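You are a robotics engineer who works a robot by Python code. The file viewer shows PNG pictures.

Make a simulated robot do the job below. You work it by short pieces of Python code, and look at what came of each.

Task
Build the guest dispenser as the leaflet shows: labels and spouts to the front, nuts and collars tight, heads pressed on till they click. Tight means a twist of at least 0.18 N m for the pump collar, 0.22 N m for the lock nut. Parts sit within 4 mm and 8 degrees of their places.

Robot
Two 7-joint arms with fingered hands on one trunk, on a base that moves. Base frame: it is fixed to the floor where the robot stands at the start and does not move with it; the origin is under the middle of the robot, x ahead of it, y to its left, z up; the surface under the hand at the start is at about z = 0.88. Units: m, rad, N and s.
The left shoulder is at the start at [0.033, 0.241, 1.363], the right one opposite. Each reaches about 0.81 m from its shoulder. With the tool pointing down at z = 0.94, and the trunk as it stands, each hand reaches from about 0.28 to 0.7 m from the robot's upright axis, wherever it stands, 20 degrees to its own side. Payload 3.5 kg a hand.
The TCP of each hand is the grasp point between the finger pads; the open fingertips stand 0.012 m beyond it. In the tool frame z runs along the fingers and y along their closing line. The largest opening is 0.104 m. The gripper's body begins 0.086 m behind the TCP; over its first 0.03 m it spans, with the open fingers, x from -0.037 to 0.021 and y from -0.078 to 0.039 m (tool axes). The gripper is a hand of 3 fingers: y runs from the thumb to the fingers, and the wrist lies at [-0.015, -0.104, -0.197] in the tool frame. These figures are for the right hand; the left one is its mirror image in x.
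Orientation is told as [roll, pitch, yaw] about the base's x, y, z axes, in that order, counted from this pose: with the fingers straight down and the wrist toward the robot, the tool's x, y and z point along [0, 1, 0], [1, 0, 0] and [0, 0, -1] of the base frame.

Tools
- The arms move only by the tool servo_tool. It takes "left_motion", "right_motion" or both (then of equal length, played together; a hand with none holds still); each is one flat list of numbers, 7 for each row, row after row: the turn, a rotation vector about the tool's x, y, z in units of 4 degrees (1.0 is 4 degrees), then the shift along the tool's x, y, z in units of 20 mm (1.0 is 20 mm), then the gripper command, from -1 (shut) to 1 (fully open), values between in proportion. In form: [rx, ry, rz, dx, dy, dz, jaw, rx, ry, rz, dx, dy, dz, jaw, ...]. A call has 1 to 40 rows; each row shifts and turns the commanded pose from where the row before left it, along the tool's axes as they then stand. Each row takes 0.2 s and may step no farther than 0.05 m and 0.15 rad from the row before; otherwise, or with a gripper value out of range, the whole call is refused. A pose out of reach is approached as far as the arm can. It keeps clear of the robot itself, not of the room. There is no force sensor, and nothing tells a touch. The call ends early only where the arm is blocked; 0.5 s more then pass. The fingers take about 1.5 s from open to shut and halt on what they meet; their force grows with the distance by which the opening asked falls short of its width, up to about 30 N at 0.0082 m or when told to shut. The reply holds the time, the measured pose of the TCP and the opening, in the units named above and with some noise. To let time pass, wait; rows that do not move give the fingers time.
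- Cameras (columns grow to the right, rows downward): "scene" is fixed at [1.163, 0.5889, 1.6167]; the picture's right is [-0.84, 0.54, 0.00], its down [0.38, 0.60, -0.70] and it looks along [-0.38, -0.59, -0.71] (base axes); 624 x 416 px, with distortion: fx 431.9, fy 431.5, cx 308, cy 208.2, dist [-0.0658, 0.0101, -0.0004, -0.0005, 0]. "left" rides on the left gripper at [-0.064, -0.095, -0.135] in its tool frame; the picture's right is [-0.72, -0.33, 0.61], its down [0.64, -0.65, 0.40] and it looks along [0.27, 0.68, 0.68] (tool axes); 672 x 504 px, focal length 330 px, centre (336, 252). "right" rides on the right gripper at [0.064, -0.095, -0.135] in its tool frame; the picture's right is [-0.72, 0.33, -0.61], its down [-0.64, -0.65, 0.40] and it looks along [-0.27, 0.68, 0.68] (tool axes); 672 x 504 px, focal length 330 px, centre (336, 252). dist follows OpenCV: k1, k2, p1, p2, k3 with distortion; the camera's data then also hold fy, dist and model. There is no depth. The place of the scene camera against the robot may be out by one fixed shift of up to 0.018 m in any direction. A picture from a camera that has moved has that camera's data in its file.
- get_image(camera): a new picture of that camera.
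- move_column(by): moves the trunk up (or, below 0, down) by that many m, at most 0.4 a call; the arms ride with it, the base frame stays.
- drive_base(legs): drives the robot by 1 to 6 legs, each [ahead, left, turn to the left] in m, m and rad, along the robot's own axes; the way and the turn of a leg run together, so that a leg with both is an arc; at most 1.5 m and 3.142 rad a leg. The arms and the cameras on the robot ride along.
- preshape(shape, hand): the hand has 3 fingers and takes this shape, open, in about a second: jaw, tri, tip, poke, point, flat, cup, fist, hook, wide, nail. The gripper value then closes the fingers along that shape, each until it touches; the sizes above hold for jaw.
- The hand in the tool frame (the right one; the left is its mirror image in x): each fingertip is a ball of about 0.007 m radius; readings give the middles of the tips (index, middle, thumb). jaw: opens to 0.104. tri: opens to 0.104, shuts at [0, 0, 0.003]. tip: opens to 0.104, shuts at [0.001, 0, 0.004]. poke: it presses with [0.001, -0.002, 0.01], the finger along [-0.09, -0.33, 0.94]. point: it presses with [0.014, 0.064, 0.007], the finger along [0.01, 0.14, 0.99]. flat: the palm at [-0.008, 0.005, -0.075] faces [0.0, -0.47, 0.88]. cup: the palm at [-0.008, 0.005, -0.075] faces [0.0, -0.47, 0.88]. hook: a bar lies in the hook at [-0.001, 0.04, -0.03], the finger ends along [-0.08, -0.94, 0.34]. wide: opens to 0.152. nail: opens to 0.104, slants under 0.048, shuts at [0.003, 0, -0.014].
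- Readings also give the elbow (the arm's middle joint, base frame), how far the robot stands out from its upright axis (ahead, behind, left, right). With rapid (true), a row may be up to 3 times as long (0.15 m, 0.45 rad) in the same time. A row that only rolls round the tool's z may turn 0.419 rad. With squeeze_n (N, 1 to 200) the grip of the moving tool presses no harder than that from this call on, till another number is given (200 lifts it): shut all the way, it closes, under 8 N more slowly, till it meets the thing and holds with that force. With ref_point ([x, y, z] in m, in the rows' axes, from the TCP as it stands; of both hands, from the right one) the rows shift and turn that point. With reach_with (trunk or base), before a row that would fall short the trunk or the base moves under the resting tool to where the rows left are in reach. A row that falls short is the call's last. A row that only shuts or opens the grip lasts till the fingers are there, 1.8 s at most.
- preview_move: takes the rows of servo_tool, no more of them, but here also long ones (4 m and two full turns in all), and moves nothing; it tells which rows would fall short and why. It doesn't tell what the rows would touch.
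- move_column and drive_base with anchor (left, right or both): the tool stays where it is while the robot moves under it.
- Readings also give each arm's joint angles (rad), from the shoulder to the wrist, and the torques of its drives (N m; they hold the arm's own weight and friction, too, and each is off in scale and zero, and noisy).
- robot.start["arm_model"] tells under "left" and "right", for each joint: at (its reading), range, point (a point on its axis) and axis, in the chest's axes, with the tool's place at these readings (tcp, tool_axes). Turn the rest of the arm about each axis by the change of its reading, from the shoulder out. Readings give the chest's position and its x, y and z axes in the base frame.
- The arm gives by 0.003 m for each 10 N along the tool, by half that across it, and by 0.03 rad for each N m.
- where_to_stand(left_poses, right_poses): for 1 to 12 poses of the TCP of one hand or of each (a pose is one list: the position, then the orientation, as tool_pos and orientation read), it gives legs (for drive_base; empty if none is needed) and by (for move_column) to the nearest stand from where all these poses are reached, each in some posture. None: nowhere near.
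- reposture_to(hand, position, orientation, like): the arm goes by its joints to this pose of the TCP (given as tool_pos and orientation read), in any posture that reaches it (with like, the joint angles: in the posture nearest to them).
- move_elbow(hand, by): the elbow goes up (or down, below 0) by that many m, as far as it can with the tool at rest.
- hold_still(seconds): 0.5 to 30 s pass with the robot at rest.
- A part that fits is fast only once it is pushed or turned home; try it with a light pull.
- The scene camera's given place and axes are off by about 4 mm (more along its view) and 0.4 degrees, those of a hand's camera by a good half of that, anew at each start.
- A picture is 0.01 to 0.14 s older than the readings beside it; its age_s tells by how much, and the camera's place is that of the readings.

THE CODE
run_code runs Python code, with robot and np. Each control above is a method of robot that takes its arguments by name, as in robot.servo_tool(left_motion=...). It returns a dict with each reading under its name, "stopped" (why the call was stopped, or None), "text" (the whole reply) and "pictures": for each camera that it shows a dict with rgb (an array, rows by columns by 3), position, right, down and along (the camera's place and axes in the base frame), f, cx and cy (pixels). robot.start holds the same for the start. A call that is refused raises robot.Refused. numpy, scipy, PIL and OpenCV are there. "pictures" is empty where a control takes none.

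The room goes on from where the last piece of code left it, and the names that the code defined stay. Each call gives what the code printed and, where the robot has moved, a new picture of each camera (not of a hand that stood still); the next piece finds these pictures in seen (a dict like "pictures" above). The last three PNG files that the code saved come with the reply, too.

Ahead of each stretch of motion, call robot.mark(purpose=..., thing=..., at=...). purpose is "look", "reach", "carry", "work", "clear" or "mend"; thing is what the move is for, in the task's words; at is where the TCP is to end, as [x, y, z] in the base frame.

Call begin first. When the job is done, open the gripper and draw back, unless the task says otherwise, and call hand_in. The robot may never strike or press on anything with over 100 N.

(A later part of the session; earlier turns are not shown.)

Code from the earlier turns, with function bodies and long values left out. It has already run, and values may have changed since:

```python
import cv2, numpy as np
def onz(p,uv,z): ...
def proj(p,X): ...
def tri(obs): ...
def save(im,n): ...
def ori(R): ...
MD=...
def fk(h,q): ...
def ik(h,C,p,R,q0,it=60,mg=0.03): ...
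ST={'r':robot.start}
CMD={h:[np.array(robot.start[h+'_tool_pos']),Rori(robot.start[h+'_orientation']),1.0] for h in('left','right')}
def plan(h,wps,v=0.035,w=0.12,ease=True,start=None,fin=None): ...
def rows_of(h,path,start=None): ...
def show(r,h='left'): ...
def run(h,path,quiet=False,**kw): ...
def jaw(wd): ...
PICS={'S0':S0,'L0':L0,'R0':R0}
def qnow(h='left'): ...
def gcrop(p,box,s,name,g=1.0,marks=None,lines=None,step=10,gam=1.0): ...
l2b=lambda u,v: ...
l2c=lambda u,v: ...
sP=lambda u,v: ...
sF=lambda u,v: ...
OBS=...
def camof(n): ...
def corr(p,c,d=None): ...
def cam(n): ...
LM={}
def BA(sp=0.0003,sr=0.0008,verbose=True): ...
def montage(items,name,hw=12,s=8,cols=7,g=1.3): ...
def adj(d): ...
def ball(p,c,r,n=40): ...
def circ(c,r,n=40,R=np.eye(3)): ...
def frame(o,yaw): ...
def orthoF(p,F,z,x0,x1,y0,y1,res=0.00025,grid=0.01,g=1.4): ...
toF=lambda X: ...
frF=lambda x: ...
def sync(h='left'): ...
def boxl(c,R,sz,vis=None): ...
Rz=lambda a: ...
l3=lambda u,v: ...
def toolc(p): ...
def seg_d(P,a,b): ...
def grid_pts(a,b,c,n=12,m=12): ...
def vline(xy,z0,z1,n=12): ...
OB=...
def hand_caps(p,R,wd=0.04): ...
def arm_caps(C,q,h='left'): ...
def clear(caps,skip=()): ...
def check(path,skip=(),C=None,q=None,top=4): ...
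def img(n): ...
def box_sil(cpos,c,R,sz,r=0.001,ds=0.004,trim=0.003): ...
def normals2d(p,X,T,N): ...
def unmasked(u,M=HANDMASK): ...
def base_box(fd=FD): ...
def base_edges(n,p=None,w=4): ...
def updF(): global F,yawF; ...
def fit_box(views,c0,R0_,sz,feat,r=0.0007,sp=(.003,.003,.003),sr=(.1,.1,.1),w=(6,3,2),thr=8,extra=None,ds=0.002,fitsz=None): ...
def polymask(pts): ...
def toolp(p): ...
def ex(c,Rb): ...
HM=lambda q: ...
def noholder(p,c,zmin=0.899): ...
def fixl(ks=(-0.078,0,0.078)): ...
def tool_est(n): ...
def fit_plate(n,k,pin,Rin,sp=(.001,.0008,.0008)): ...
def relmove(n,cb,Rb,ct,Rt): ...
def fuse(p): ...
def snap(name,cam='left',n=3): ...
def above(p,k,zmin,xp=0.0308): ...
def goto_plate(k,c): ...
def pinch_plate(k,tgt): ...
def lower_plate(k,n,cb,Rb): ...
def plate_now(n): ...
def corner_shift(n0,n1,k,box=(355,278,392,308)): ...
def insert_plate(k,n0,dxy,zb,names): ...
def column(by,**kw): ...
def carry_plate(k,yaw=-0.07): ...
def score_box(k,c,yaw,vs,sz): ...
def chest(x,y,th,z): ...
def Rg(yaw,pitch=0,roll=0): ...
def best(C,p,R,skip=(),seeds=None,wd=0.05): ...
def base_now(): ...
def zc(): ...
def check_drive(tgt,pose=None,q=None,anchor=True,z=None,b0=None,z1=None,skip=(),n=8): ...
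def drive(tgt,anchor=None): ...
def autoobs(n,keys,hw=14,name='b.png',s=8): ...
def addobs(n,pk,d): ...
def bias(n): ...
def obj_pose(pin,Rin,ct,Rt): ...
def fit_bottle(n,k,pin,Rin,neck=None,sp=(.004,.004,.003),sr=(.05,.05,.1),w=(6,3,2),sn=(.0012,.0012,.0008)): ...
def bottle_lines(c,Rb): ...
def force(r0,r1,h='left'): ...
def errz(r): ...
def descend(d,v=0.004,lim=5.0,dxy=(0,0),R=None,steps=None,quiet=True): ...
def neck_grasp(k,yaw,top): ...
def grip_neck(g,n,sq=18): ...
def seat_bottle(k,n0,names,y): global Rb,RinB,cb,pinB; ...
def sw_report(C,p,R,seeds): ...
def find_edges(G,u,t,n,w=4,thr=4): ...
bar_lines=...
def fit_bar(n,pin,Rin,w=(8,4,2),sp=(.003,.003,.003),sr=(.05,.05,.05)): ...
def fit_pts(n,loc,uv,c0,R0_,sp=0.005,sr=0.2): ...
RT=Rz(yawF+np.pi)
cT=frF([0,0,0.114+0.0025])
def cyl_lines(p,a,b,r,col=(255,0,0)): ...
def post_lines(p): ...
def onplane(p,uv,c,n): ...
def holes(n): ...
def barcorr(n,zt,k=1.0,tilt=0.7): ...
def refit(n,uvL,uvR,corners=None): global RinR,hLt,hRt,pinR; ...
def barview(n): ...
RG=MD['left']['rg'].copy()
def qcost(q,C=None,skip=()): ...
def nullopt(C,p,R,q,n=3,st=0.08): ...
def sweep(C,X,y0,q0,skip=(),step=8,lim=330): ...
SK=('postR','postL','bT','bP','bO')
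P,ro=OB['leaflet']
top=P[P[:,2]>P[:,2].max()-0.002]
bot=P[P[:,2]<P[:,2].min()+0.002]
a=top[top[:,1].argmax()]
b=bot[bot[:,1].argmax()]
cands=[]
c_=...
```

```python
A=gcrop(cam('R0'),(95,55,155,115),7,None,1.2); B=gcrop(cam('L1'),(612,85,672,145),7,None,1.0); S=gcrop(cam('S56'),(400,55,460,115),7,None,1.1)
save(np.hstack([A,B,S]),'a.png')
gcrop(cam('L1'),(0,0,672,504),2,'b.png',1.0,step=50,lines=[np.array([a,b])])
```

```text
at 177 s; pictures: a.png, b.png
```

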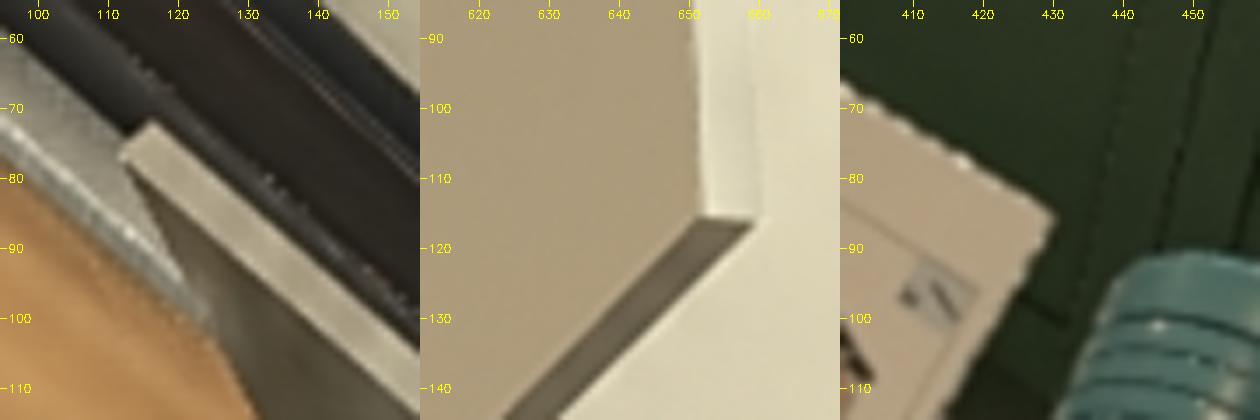

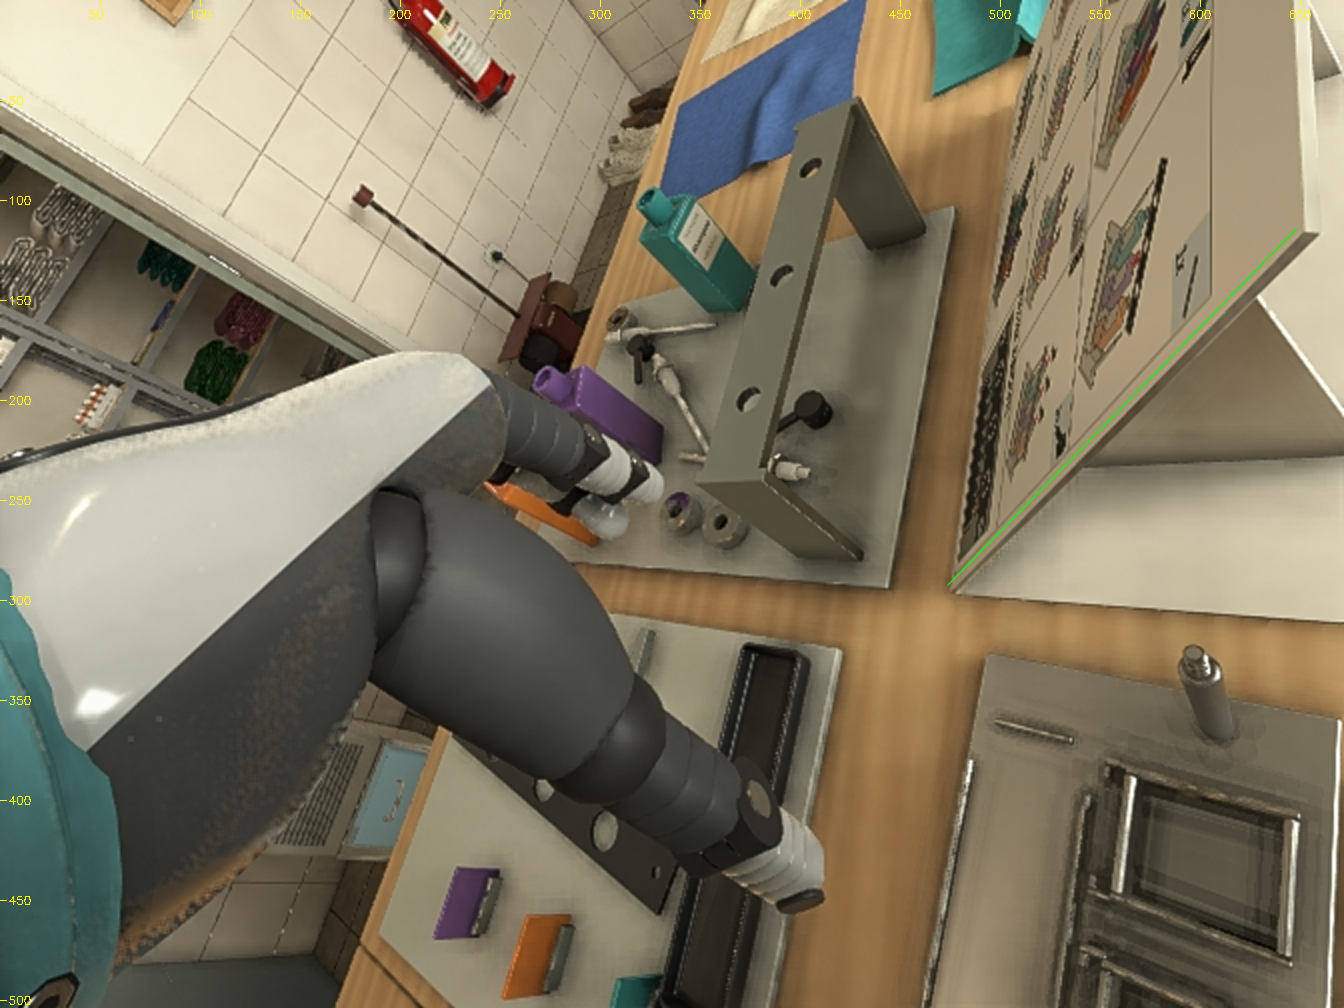

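```python
print(tri([(cam('R0'),[116.5,72]),(cam('L1'),[652,115.7]),(cam('S56'),[430,85.5])]))
print(tri([(cam('R0'),[111.3,76.8]),(cam('L1'),[659.5,116.5])]))
print(onz(cam('L1'),[476,296],0.881),onz(cam('S56'),[368,196],0.881))
# pictures in which the scene camera sees the left hand from the side
for n in PICS:
    if n[0]=='S' and 'tool' in PICS[n]: print(n)
print([ (n,np.round(toolp(cam(n))[0],3).tolist(),round(float(np.degrees(ori(toolp(cam(n))[1])[2]))),np.round(PICS[n]['tips'][:,1]*1e3).tolist()) for n in PICS if n[0]=='L' and 'tips' in PICS[n]])
```

```text
(array([0.4747, 0.027 , 1.1449]), [array([-1.8, -1.1]), array([ 1. , -0.2]), array([-0.4, -0. ])])
(array([0.4727, 0.0265, 1.1428]), [array([ 0.2, -0. ]), array([0.2, 0.1])])
[0.6248 0.0246 0.881 ] [0.6159 0.0258 0.881 ]
[('L7', [0.532, 0.134, 0.943], 1, [4.0, 6.0, -10.0]), ('L8', [0.533, 0.135, 0.929], 1, [4.0, 7.0, -10.0]), ('L9', [0.544, 0.144, 0.988], -1, [22.0, 22.0, -22.0]), ('L10', [0.95, 0.309, 0.949], 2, [20.0, 21.0, -21.0]), ('L11', [0.95, 0.308, 0.928], 2, [6.0, 7.0, -7.0]), ('L12', [0.542, 0.213, 0.972], 0, [6.0, 6.0, -8.0]), ('L13', [0.539, 0.212, 0.953], -6, [6.0, 6.0, -8.0]), ('L14', [0.537, 0.213, 0.944], -6, [6.0, 6.0, -8.0]), ('L15', [0.538, 0.213, 0.928], -6, [6.0, 6.0, -7.0]), ('L16', [0.538, 0.213, 0.996], -6, [20.0, 20.0, -21.0]), ('L17', [0.858, 0.31, 0.951], -1, [20.0, 20.0, -21.0]), ('L18', [0.859, 0.31, 0.927], -1, [8.0, 7.0, -6.0]), ('L19', [0.55, 0.292, 0.973], -4, [8.0, 7.0, -6.0]), ('L20', [0.544, 0.291, 0.953], -6, [8.0, 7.0, -6.0]), ('L21', [0.542, 0.289, 0.946], -6, [8.0, 7.0, -6.0]), ('L22', [0.542, 0.29, 0.928], -6, [8.0, 7.0, -6.0]), ('L23', [0.562, 0.28, 0.997], -9, [24.0, 24.0, -24.0]), ('L24', [0.865, 0.077, 1.077], -58, [32.0, 32.0, -32.0]), ('L25', [0.865, 0.082, 1.077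], -58, [32.0, 32.0, -32.0]), ('L26', [0.964, -0.024, 1.045], -75, [31.0, 31.0, -32.0]), ('L27', [0.964, -0.024, 1.013], -75, [20.0, 14.0, -22.0]), ('L28', [0.963, -0.022, 1.016], -75, [12.0, 15.0, -17.0]), ('L29', [0.964, -0.022, 1.186], -75, [9.0, 14.0, -15.0]), ('L30', [0.964, -0.022, 1.187], -75, [9.0, 14.0, -15.0]), ('L31', [0.52, 0.289, 1.068], 33, [9.0, 14.0, -15.0]), ('L32', [0.517, 0.292, 1.052], 34, [9.0, 14.0, -15.0]), ('L33', [0.519, 0.291, 1.018], 35, [9.0, 14.0, -15.0]), ('L34', [0.538, 0.281, 1.072], 35, [31.0, 31.0, -32.0]), ('L35', [0.922, -0.097, 1.175], -55, [30.0, 31.0, -32.0]), ('L36', [0.924, -0.097, 1.046], -55, [30.0, 31.0, -32.0]), ('L37', [0.923, -0.095, 1.017], -55, [12.0, 15.0, -16.0]), ('L38', [0.923, -0.094, 1.146], -55, [12.0, 15.0, -16.0]), ('L39', [0.508, 0.213, 1.067], 11, [10.0, 15.0, -16.0]), ('L40', [0.512, 0.214, 1.051], 11, [10.0, 15.0, -16.0]), ('L41', [0.51, 0.212, 1.017], 11, [10.0, 15.0, -16.0]), ('L42', [0.535, 0.213, 1.075], 11, [30.0, 30.0, -31.0]), ('L43', [0.799, -0.101, 1.096], -28, [30.0, 30.0, -31.0]), ('L44', [0.867, -0.265, 1.046], -28, [30.0, 30.0, -31.0]), ('L45', [0.867, -0.268, 1.017], -28, [12.0, 14.0, -18.0]), ('L46', [0.868, -0.267, 1.205], -28, [10.0, 14.0, -16.0]), ('L47', [0.744, 0.005, 1.196], -112, [8.0, 14.0, -16.0]), ('L48', [0.501, 0.144, 1.066], 168, [8.0, 13.0, -16.0]), ('L49', [0.502, 0.146, 1.051], 166, [7.0, 13.0, -15.0]), ('L50', [0.504, 0.147, 1.018], 167, [7.0, 14.0, -15.0]), ('L51', [0.539, 0.161, 1.079], 176, [30.0, 31.0, -31.0]), ('L52', [0.78, 0.191, 1.02], -90, [30.0, 31.0, -31.0]), ('L53', [0.782, 0.218, 1.02], -101, [30.0, 31.0, -31.0]), ('L54', [0.782, 0.219, 1.021], -101, [58.0, -4.0, -59.0]), ('L55', [0.92, 0.214, 0.924], -100, [28.0, -4.0, -29.0]), ('L56', [0.923, 0.211, 0.884], -100,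 [32.0, -4.0, -33.0]), ('L57', [0.923, 0.212, 0.882], -100, [25.0, -4.0, -28.0]), ('L58', [0.923, 0.212, 0.9], -100, [25.0, -4.0, -27.0]), ('L59', [0.923, 0.212, 0.9], -100, [25.0, -4.0, -27.0]), ('L60', [0.931, 0.306, 0.911], -84, [24.0, -2.0, -27.0]), ('L61', [0.931, 0.306, 0.897], -84, [24.0, -2.0, -27.0]), ('L62', [0.932, 0.305, 0.929], -84, [57.0, 51.0, -57.0]), ('L63', [0.928, 0.306, 0.906], -85, [23.0, 25.0, -27.0]), ('L64', [0.926, 0.306, 0.937], -85, [23.0, 25.0, -27.0]), ('L65', [0.925, 0.306, 1.175], -85, [23.0, 25.0, -27.0]), ('L66', [0.506, 0.221, 1.048], 176, [23.0, 25.0, -27.0]), ('L67', [0.51, 0.219, 1.035], 176, [23.0, 25.0, -27.0]), ('L68', [0.507, 0.219, 1.034], 175, [23.0, 25.0, -27.0]), ('L69', [0.506, 0.221, 1.034], 176, [23.0, 25.0, -27.0]), ('L70', [0.507, 0.219, 1.025], 176, [23.0, 25.0, -27.0]), ('L71', [0.508, 0.22, 1.023], 176, [23.0, 25.0, -27.0]), ('L72', [0.509, 0.221, 1.013], 176, [23.0, 25.0, -27.0]), ('L73', [0.508, 0.221, 1.011], 175, [23.0, 25.0, -27.0])]
at 177 s; pictures: none, as the robot has not moved
```

```python
P,ro=OB['leaflet']; OB['leaflet']=(P+[-0.001,0.0015,0],0.002)
p0,R0_,_=CMD['left']
n2=LM['nut2'].copy(); print(n2)
RN=Rg(np.radians(-80)); tgN=np.r_[n2[:2],0.935]-RN@[0.003,0,0]
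robot.mark(purpose='clear',thing='bar',at=list(p0+[0.01,0,0.05]))
run('left',[(p0,R0_,jaw(0.056))],quiet=True)
path=plan('left',[(p0+[0.002,0,0.03],None,jaw(0.056)),(p0+[0.04,0.02,0.058],Rg(np.radians(-168)),jaw(0.054)),(np.r_[0.66,0.32,1.02],Rg(np.radians(-110)),jaw(0.048)),(tgN,RN,jaw(0.044))],v=0.035,w=0.13)
print(robot.preview_move(left_motion=rows_of('left',path))['text']); check(path)
snap('L74'); gcrop(cam('L74'),(160,80,672,504),2.6,'b.png',1.5,gam=.8,step=20,lines=bar_lines(cT,RT))
```

```text
[0.7223 0.3589 0.9006]
every row is in reach
left fingertips at the last pose, as now bent (base frame): [[0.72, 0.324, 0.932], [0.737, 0.328, 0.932], [0.714, 0.396, 0.933]]
  clearance [((0.033, 1), ('th', 'bP')), ((0.04, 1), ('idx', 'bP')), ((0.041, 1), ('mid', 'bP')), ((0.063, 1), ('th', 'bO'))] q end [-0.67  0.12  1.28  1.13  1.47 -1.15 -1.71]
at 178 s; pictures: scene, left, b.png
```

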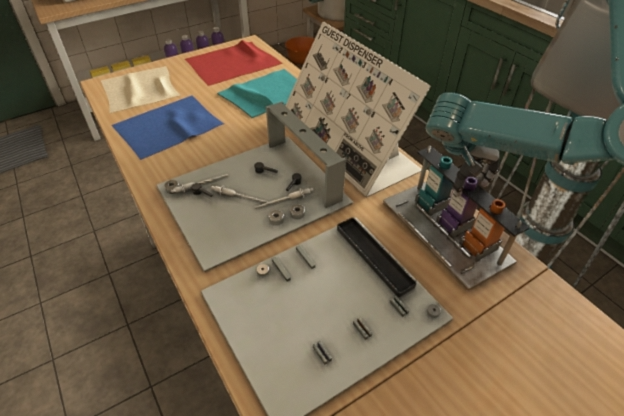

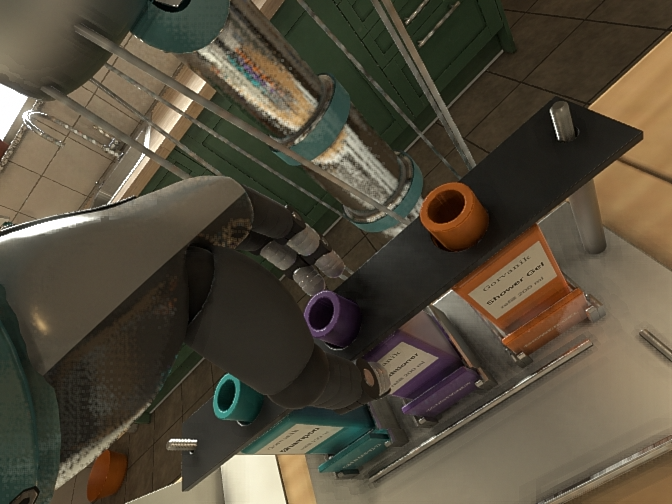

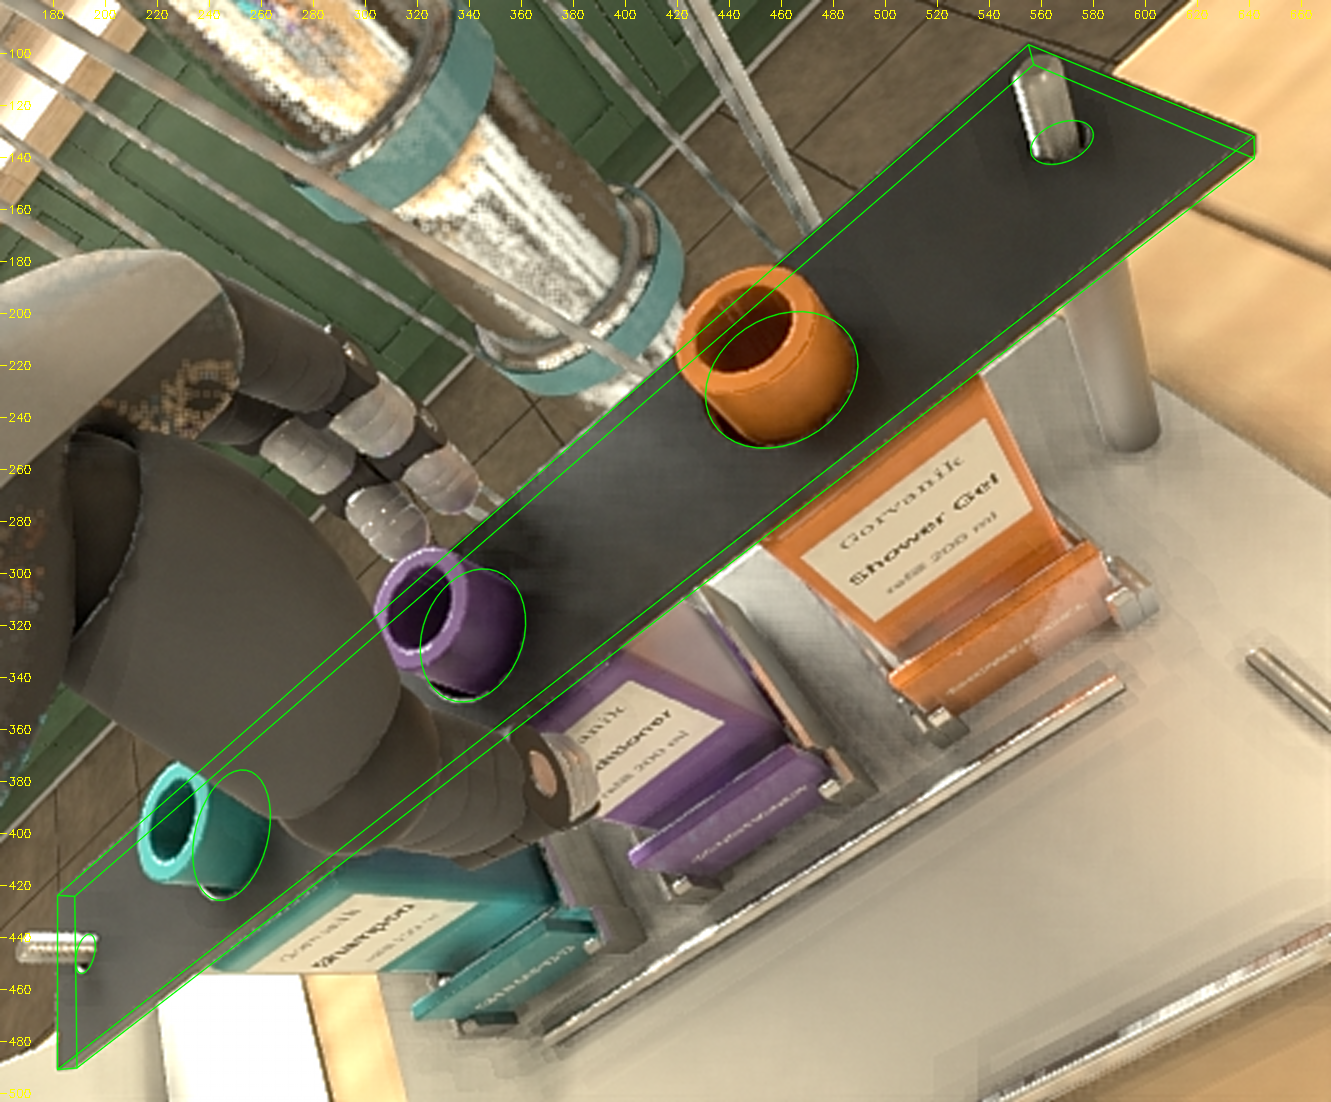

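```python
robot.mark(purpose='reach',thing='lock nut',at=[*n2[:2],0.90])
run('left',path)
snap('L75'); snap('S57','scene'); c_=cam('L75')
gcrop(c_,(300,250,460,430),6,'a.png',1.2,lines=cyl_lines(c_,np.r_[n2[:2],0.8877],n2,0.012))
gcrop(cam('S57'),(400,120,550,290),7,'c.png',1.3,gam=.85)
```

```text
t 182.0 stop: None | left [0.7217 0.3595 0.9369] [ 0.005  0.002 -1.399] w 0.044 | err mm [2.3 1.1 1.9] mrad [ 3. -5. -3.]
   q [-0.677, 0.131, 1.285, 1.129, 1.473, -1.147, -1.714] tau [-7.88, 4.39, 3.13, 2.98, 0.48, 0.07, 0.14] el [0.4749, 0.4419, 1.2628] chest [0.1654, 0.2758, 1.4974]
at 182 s; pictures: scene, left, a.png, c.png
```

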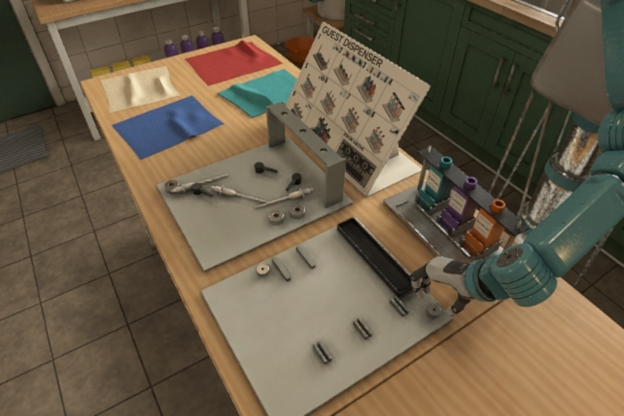

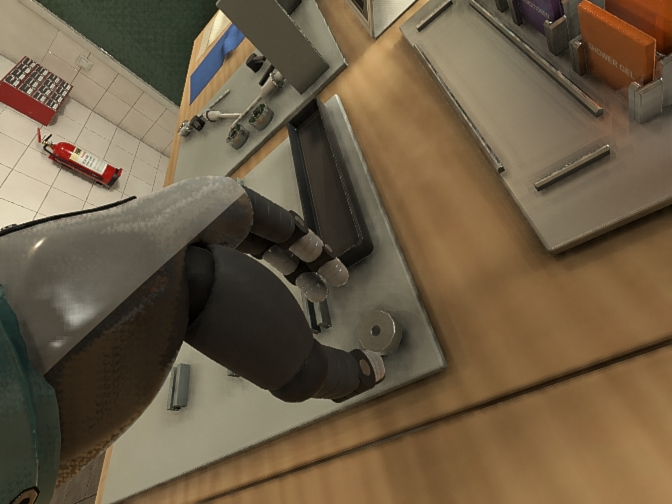

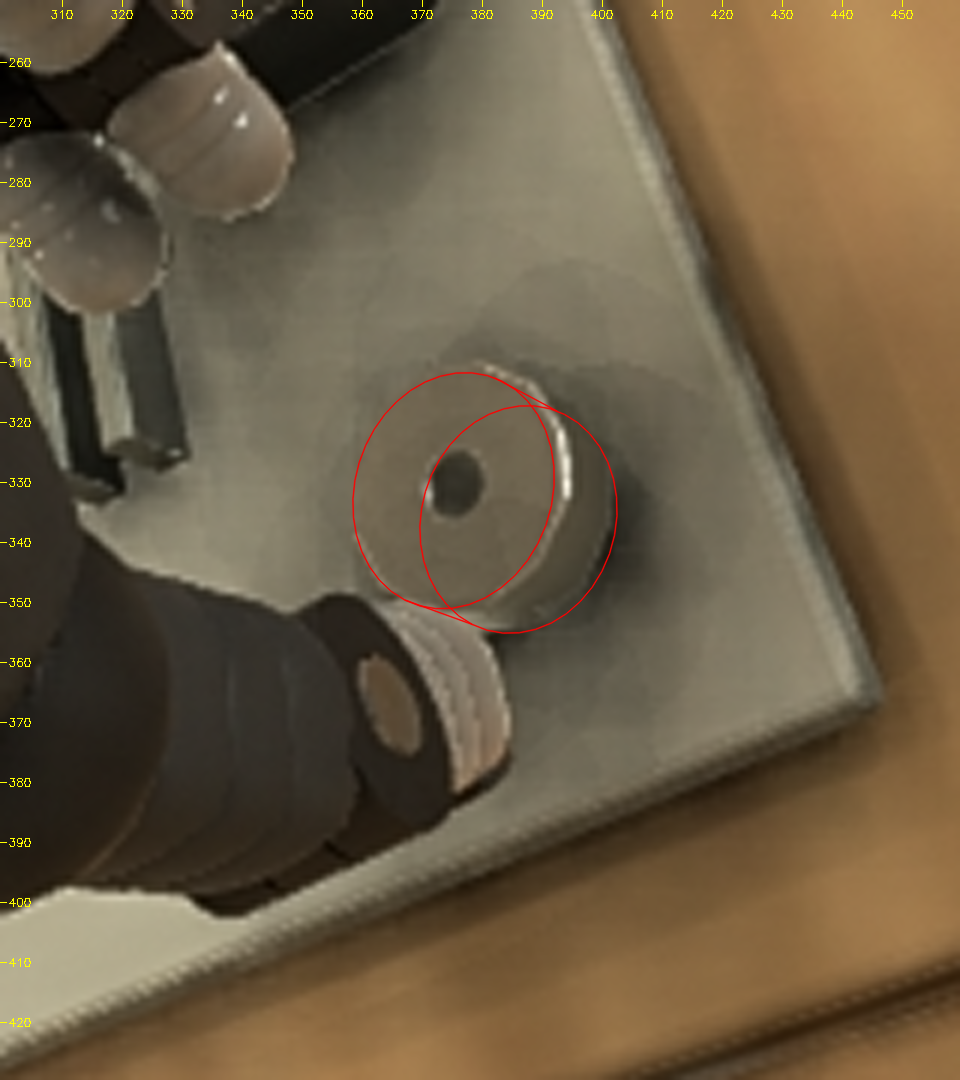

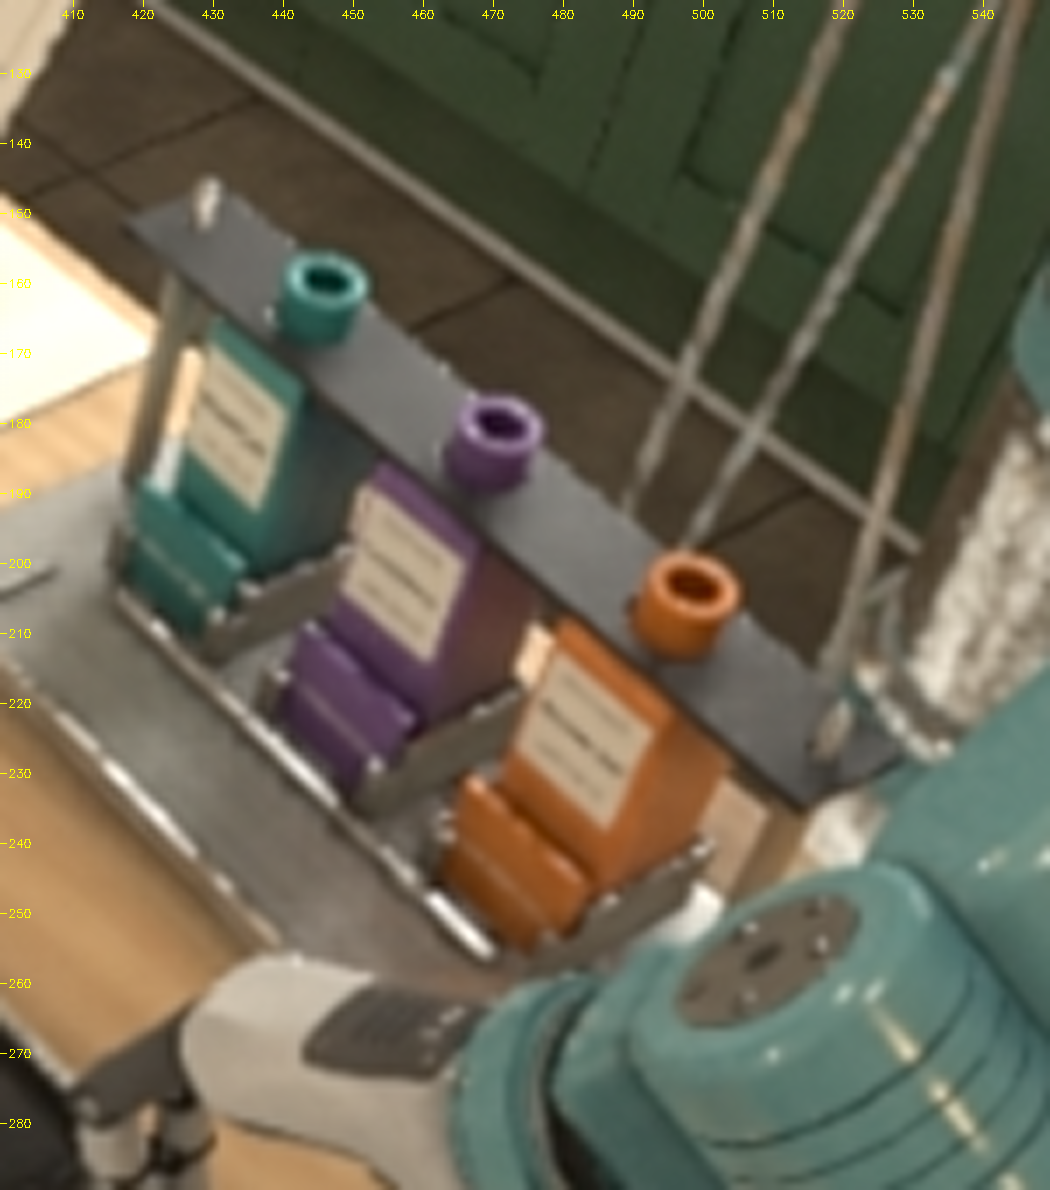

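```python
c_=cam('L75'); n2=onz(c_,[375.6,330.2],0.9000); print(n2,bias('L75'))
tg=np.r_[n2[:2],0.9003]-RN@[0.003,0,0]-np.array([0.0012,0.0007,0.0005])
path=plan('left',[(tg,RN,jaw(0.038))],v=0.011)
run('left',path); print(ST['r']['left_fingertips'])
snap('L76'); c_=cam('L76'); t,R=toolp(c_); print(t,R.T@(n2-t))
gcrop(c_,(280,250,420,400),6,'a.png',1.3,lines=cyl_lines(c_,np.r_[n2[:2],0.8877],n2,0.0125))
```

```text
[0.7218 0.3586 0.9   ] [0.0021 0.0023 0.0014]
t 183.4 stop: None | left [0.7188 0.3617 0.9016] [ 0.005  0.002 -1.401] w 0.0374 | err mm [1.2 4.3 1.8] mrad [ 3. -5. -5.]
   q [-0.611, 0.182, 1.279, 0.935, 1.489, -1.115, -1.854] tau [-6.81, 4.83, 2.92, 2.85, 0.45, -0.05, 0.13] el [0.4882, 0.4217, 1.2536] chest [0.1656, 0.2758, 1.4974]
[[-0.0067, 0.0264, 0.0043], [0.0117, 0.0261, 0.0045], [-0.0002, -0.028, 0.0029]]
[0.7186 0.3613 0.9019] [0.0027 0.0032 0.0019]
at 183 s; pictures: scene, left, a.png
```

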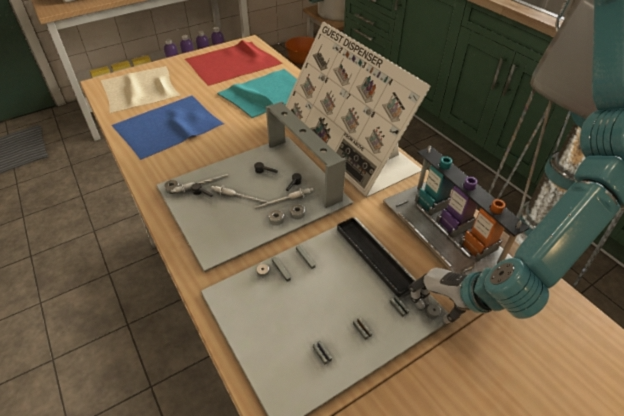

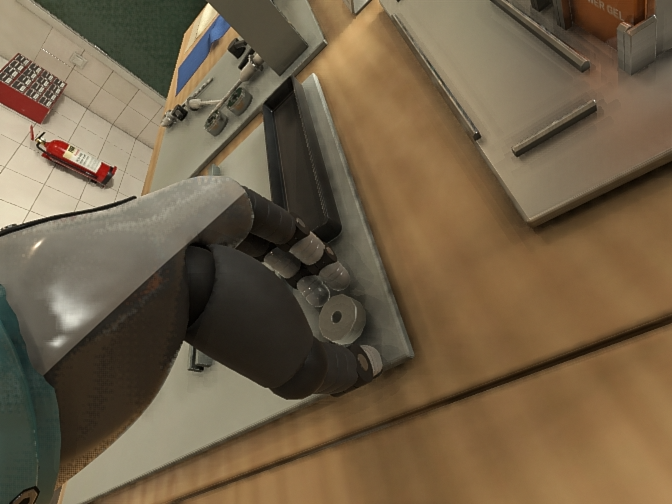

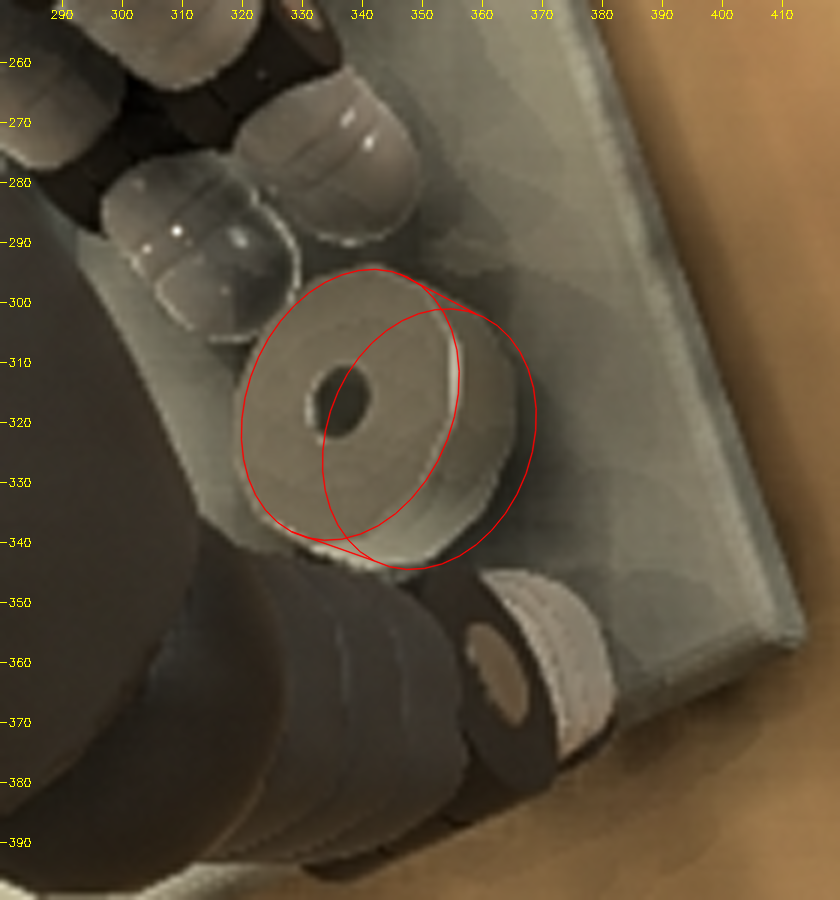

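```python
X,res=tri([(cam('L75'),[375.6,330.2]),(cam('L76'),[336.3,316.5])]); print(X,res,R.T@(X-t))
for z in (0.898,0.899,0.900): print(onz(cam('L76'),[336.3,316.5],z),onz(cam('L75'),[375.6,330.2],z))
print(OBS['nut2'])
X2,res=tri([(cam('L75'),[375.6,330.2]),(cam('L76'),[336.3,316.5])]+[(cam(n),uv) for n,uv in OBS['nut2'].items()]); print(X2,res)
r=robot.get_image(camera='left'); print([k for k in r])
A=gcrop(cam('L76'),(305,280,385,360),8,None,1.3,lines=cyl_lines(cam('L76'),X2-[0,0,.010],X2,0.013))
B=gcrop(cam('L75'),(340,290,420,370),8,None,1.3,lines=cyl_lines(cam('L75'),X2-[0,0,.010],X2,0.013)); save(np.hstack([A,B]),'a.png')
```

```text
[0.7204 0.3602 0.903 ] [array([-0.1,  0.2]), array([ 0.1, -0.2])] [ 0.0016  0.0014 -0.0011]
[0.7237 0.3571 0.898 ] [0.7228 0.3576 0.898 ]
[0.723  0.3577 0.899 ] [0.7223 0.3581 0.899 ]
[0.7224 0.3584 0.9   ] [0.7218 0.3586 0.9   ]
{'S0': array([433.6875, 309.1875]), 'L2': array([425.225, 486.725]), 'L3': array([367. , 451.1]), 'L4': array([337.7, 454.6])}
[0.7221 0.3589 0.9005] [array([-0.7,  0.4]), array([-0. ,  0.3]), array([-0. , -0.1]), array([ 0.1, -0.1]), array([0.1, 0.2]), array([0.5, 0.6])]
['stopped', 'text', 'taken', 'pictures']
at 183 s; pictures: a.png
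```

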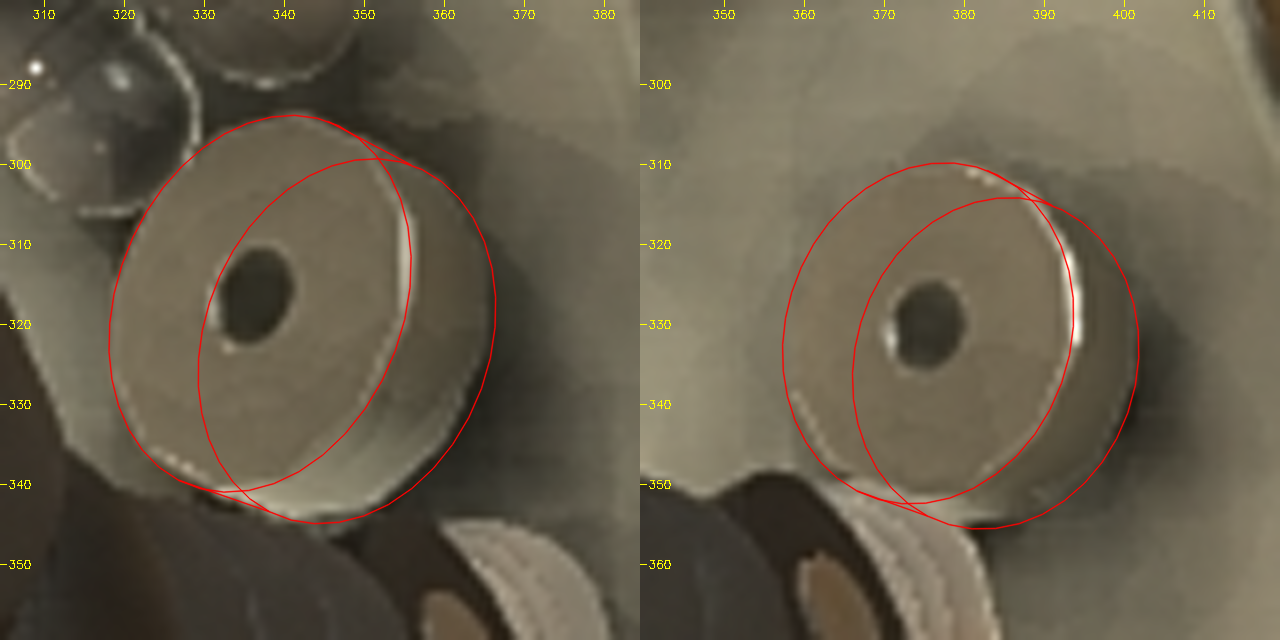

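```python
p0=CMD['left'][0]+[0,-0.0022,-0.0012]
run('left',[(p0,RN,jaw(0.034)),(p0,RN,-1.0)],squeeze_n=16); print(ST['r']['left_fingertips'])
snap('L77'); c_=cam('L77'); t,R=toolp(c_); print(t,R.T@(X2-t))
gcrop(c_,(280,250,420,400),6,'a.png',1.3,lines=cyl_lines(c_,X2-[0,0,0.012],X2,0.013))
```

```text
t 185.1 stop: None | left [0.7208 0.3581 0.8999] [ 0.005  0.004 -1.401] w 0.0191 | err mm [3.2 2.9 1.3] mrad [ 5. -4. -5.]
   q [-0.607, 0.182, 1.274, 0.935, 1.484, -1.11, -1.848] tau [-6.76, 5.91, 2.92, 2.68, 0.56, -0.12, 0.11] el [0.4849, 0.4223, 1.2555] chest [0.1655, 0.2757, 1.4974]
[[-0.0056, 0.0143, 0.0031], [0.0108, 0.0158, 0.0031], [-0.0003, -0.0166, 0.0021]]
[0.7205 0.3578 0.9   ] [ 0.0017 -0.0008 -0.0005]
at 185 s; pictures: scene, left, a.png
```

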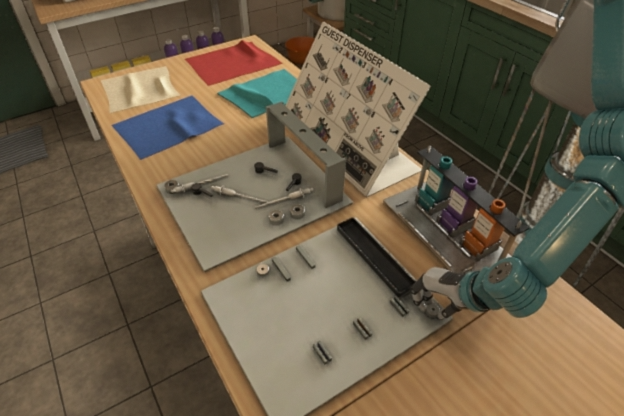

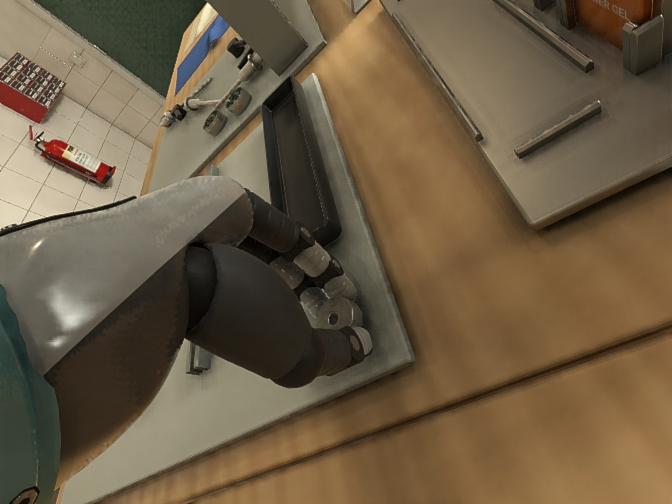

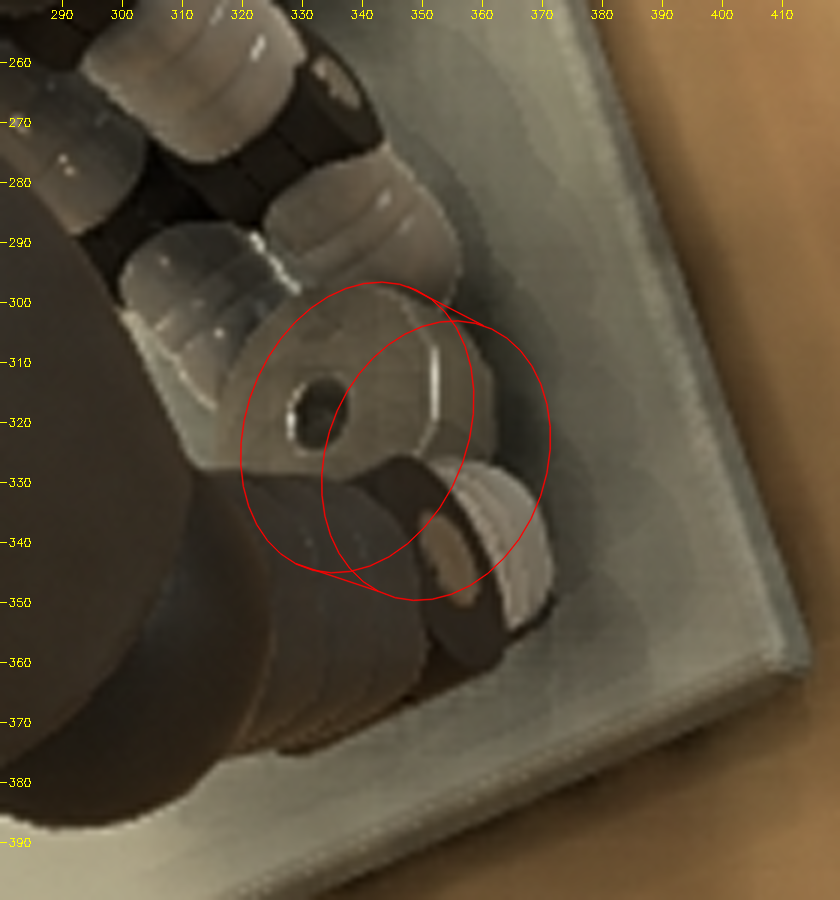

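```python
studL=frF([0,.135,.136]); studR=frF([0,-.135,.136])
robot.mark(purpose='carry',thing='lock nut',at=list(studL+[0,0,0.011]))
column(0.10); sync()
snap('L78'); c_=cam('L78'); t,R=toolp(c_)
gcrop(c_,(290,270,390,370),9,'a.png',1.3,gam=.8,step=5); print(ST['r']['left_fingertips'])
def ontool(n,uv,z):
    c_=cam(n); t,R=toolp(c_); return R.T@(onplane(c_,uv,t+R@[0,0,z],R[:,2])-t)
print(ontool('L77',[333,318.5],-0.0005))
```

```text
t 186.9 stop: None | left [0.7181 0.3572 0.9985] [ 0.005  0.004 -1.401] w 0.0191 | err mm [ 0.5  2.  -0.1] mrad [ 5. -4. -5.]
   q [-0.618, 0.185, 1.251, 0.935, 1.503, -1.094, -1.847] tau [-7.44, 4.93, 2.87, 2.86, 0.51, -0.22, 0.14] el [0.4858, 0.4252, 1.3557] chest [0.1663, 0.2778, 1.599]
   chest axes [[0.0165, -0.9999, -0.001], [0.9999, 0.0165, 0.0], [0.0, -0.001, 1.0]] right [-0.1831, -0.1877, 1.4339]
[[-0.0056, 0.0143, 0.0031], [0.0108, 0.0158, 0.0031], [-0.0003, -0.0166, 0.0021]]
[ 0.0043  0.0022 -0.0005]
at 187 s; pictures: scene, right, left, a.png
```

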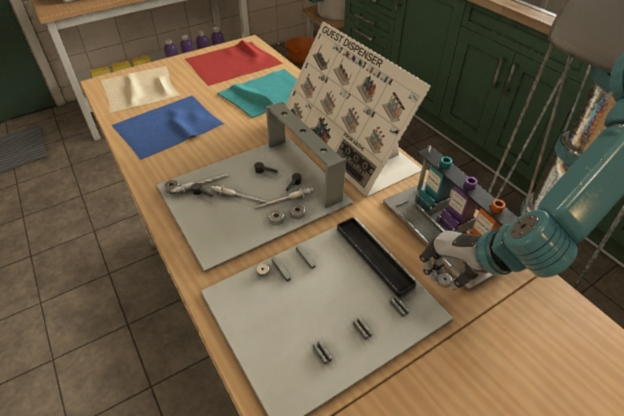

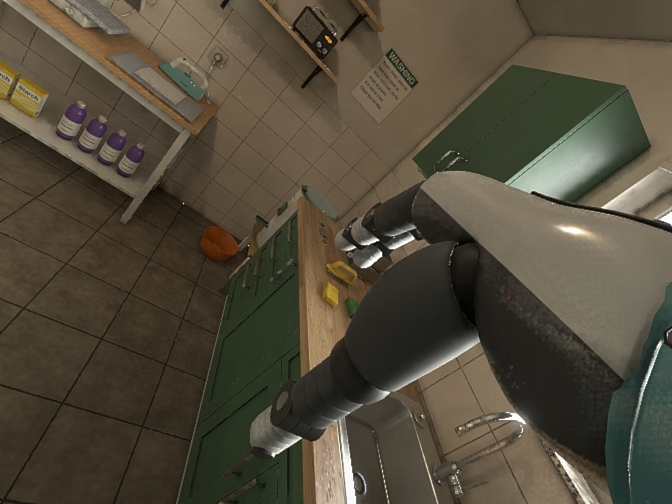

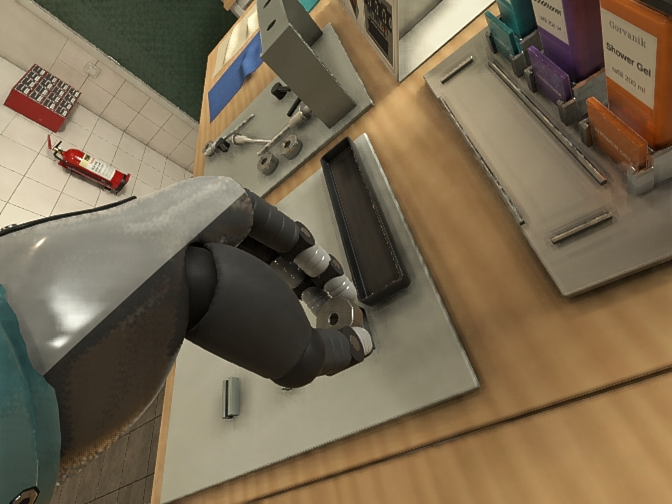

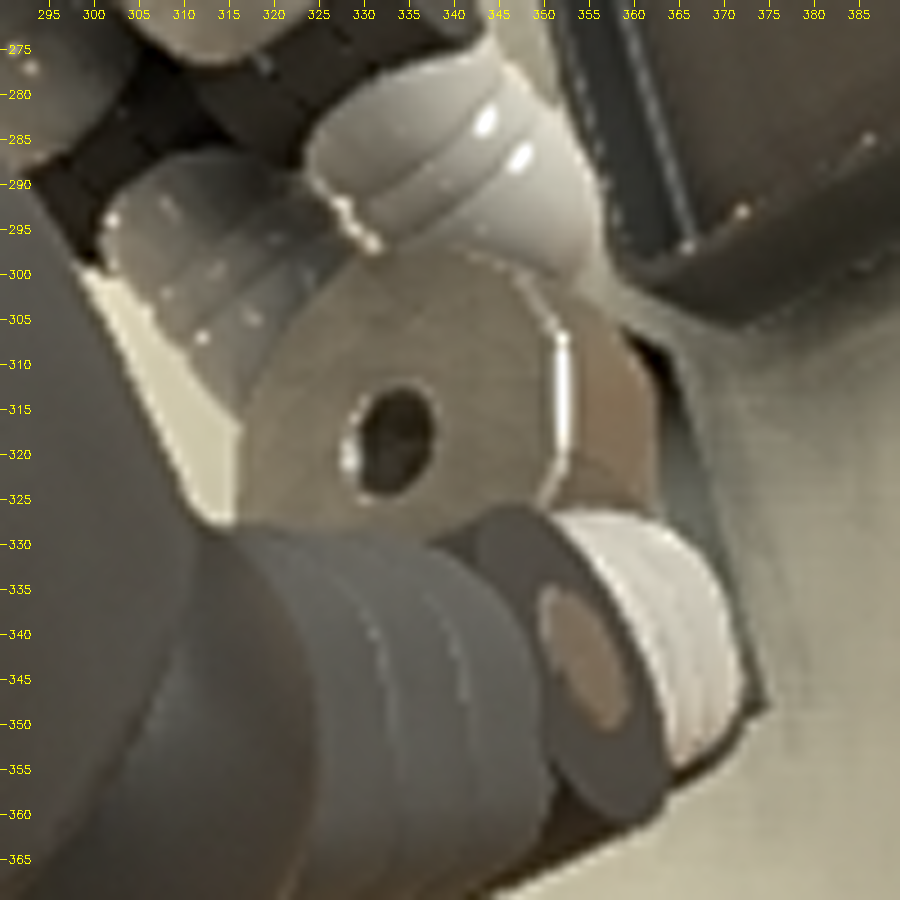

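```python
nin=np.array([0.0037,0.0013,-0.0015])
def spin_path(ax,y0,y1,z0,z1,nin,j=-1.0,step=20,ease=True):
    """turn about the upright axis through ax; nin is the held thing's axis in the tool"""
    n=max(1,int(np.ceil(abs(y1-y0)/step))); d=np.ones(n+(1 if ease and n>2 else 0))
    if ease and n>2: d[0]=d[-1]=0.5
    out=[]
    for s in np.cumsum(d)/d.sum():
        R=Rg(np.radians(y0+(y1-y0)*s)); out.append((np.r_[ax[:2],z0+(z1-z0)*s]-R@np.r_[nin[:2],0],R,j))
    return out
for y0 in(-80,-100):
    R=Rg(np.radians(y0)); tg=np.r_[studL[:2],1.046]-R@np.r_[nin[:2],0]
    path=plan('left',[(np.r_[0.62,0.355,1.05],None),(tg,R)],v=0.035)
    full=path+spin_path(studL,y0,-380,1.046,1.022,nin,step=12)
    print(y0,len(path),len(full),robot.preview_move(left_motion=rows_of('left',full))['text']); check(path,skip=SK)
```

```text
-80 8 34 every row is in reach
left fingertips at the last pose, as now bent (base frame): [[0.527, 0.337, 1.02], [0.534, 0.353, 1.02], [0.501, 0.353, 1.021]]
  clearance [((0.288, 8), ('idx', 'leaflet')), ((0.289, 8), ('palm', 'leaflet')), ((0.295, 8), ('mid', 'leaflet')), ((0.315, 1), ('idx', 'beam'))] q end [-1.04 -0.37  0.82  1.74  1.6  -0.77 -1.71]
-100 8 33 every row is in reach
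left fingertips at the last pose, as now bent (base frame): [[0.527, 0.338, 1.021], [0.535, 0.353, 1.021], [0.501, 0.353, 1.022]]
  clearance [((0.287, 8), ('palm', 'leaflet')), ((0.29, 8), ('mid', 'leaflet')), ((0.292, 7), ('idx', 'leaflet')), ((0.315, 1), ('idx', 'beam'))] q end [-0.87 -0.37  1.07  1.69  1.41 -1.17 -1.91]
at 187 s; pictures: scene
```

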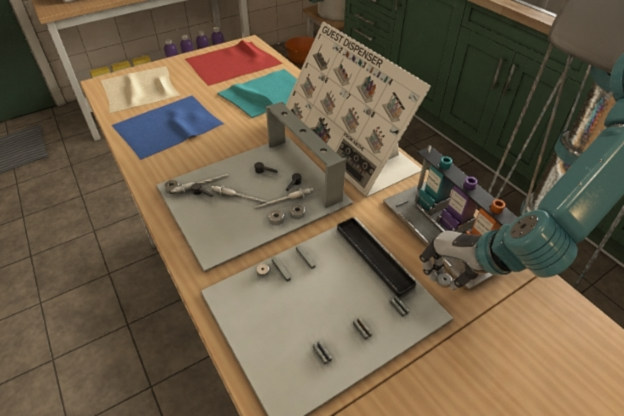

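```python
R=Rg(np.radians(-82)); tg=np.r_[studL[:2],1.0435]-R@np.r_[nin[:2],0]
path=plan('left',[(np.r_[0.62,0.355,1.052],None),(tg+[0.012,0,0.007],R),(tg,R)],v=0.033)
run('left',path)
def nut_lines(p,top,Rn=np.eye(3),r=0.0128,h=0.012): return cyl_lines(p,top-h*Rn[:,2],top,r,(0,255,0))+[circ(top,0.0035,R=Rn)]
snap('L79'); snap('S58','scene',6); c_=cam('L79'); t,R=toolp(c_); top=t+R@nin; print(toF(top))
gcrop(c_,(290,270,470,420),6,'a.png',1.3,gam=.8,lines=post_lines(c_)+nut_lines(c_,top))
s_=cam('S58'); A=gcrop(s_,(495,190,545,245),12,None,1.3,gam=.8,lines=post_lines(s_)+nut_lines(s_,top),step=5);B=gcrop(s_,(495,190,545,245),12,None,1.3,gam=.8,step=5); save(np.hstack([A,B]),'b.png')
```

```text
t 188.9 stop: None | left [0.5143 0.352  1.0445] [ 0.002 -0.002 -1.424] w 0.0184 | err mm [-0.1 -0.2  1. ] mrad [-2. -2.  7.]
   q [-1.148, -0.239, 0.637, 1.723, 1.766, -0.604, -1.77] tau [-9.41, -0.66, 2.92, 2.33, 0.48, -0.18, 0.05] el [0.35, 0.524, 1.4564] chest [0.1672, 0.2777, 1.5995]
[0.0008 0.1346 0.1573]
at 189 s; pictures: scene, left, a.png, b.png
```

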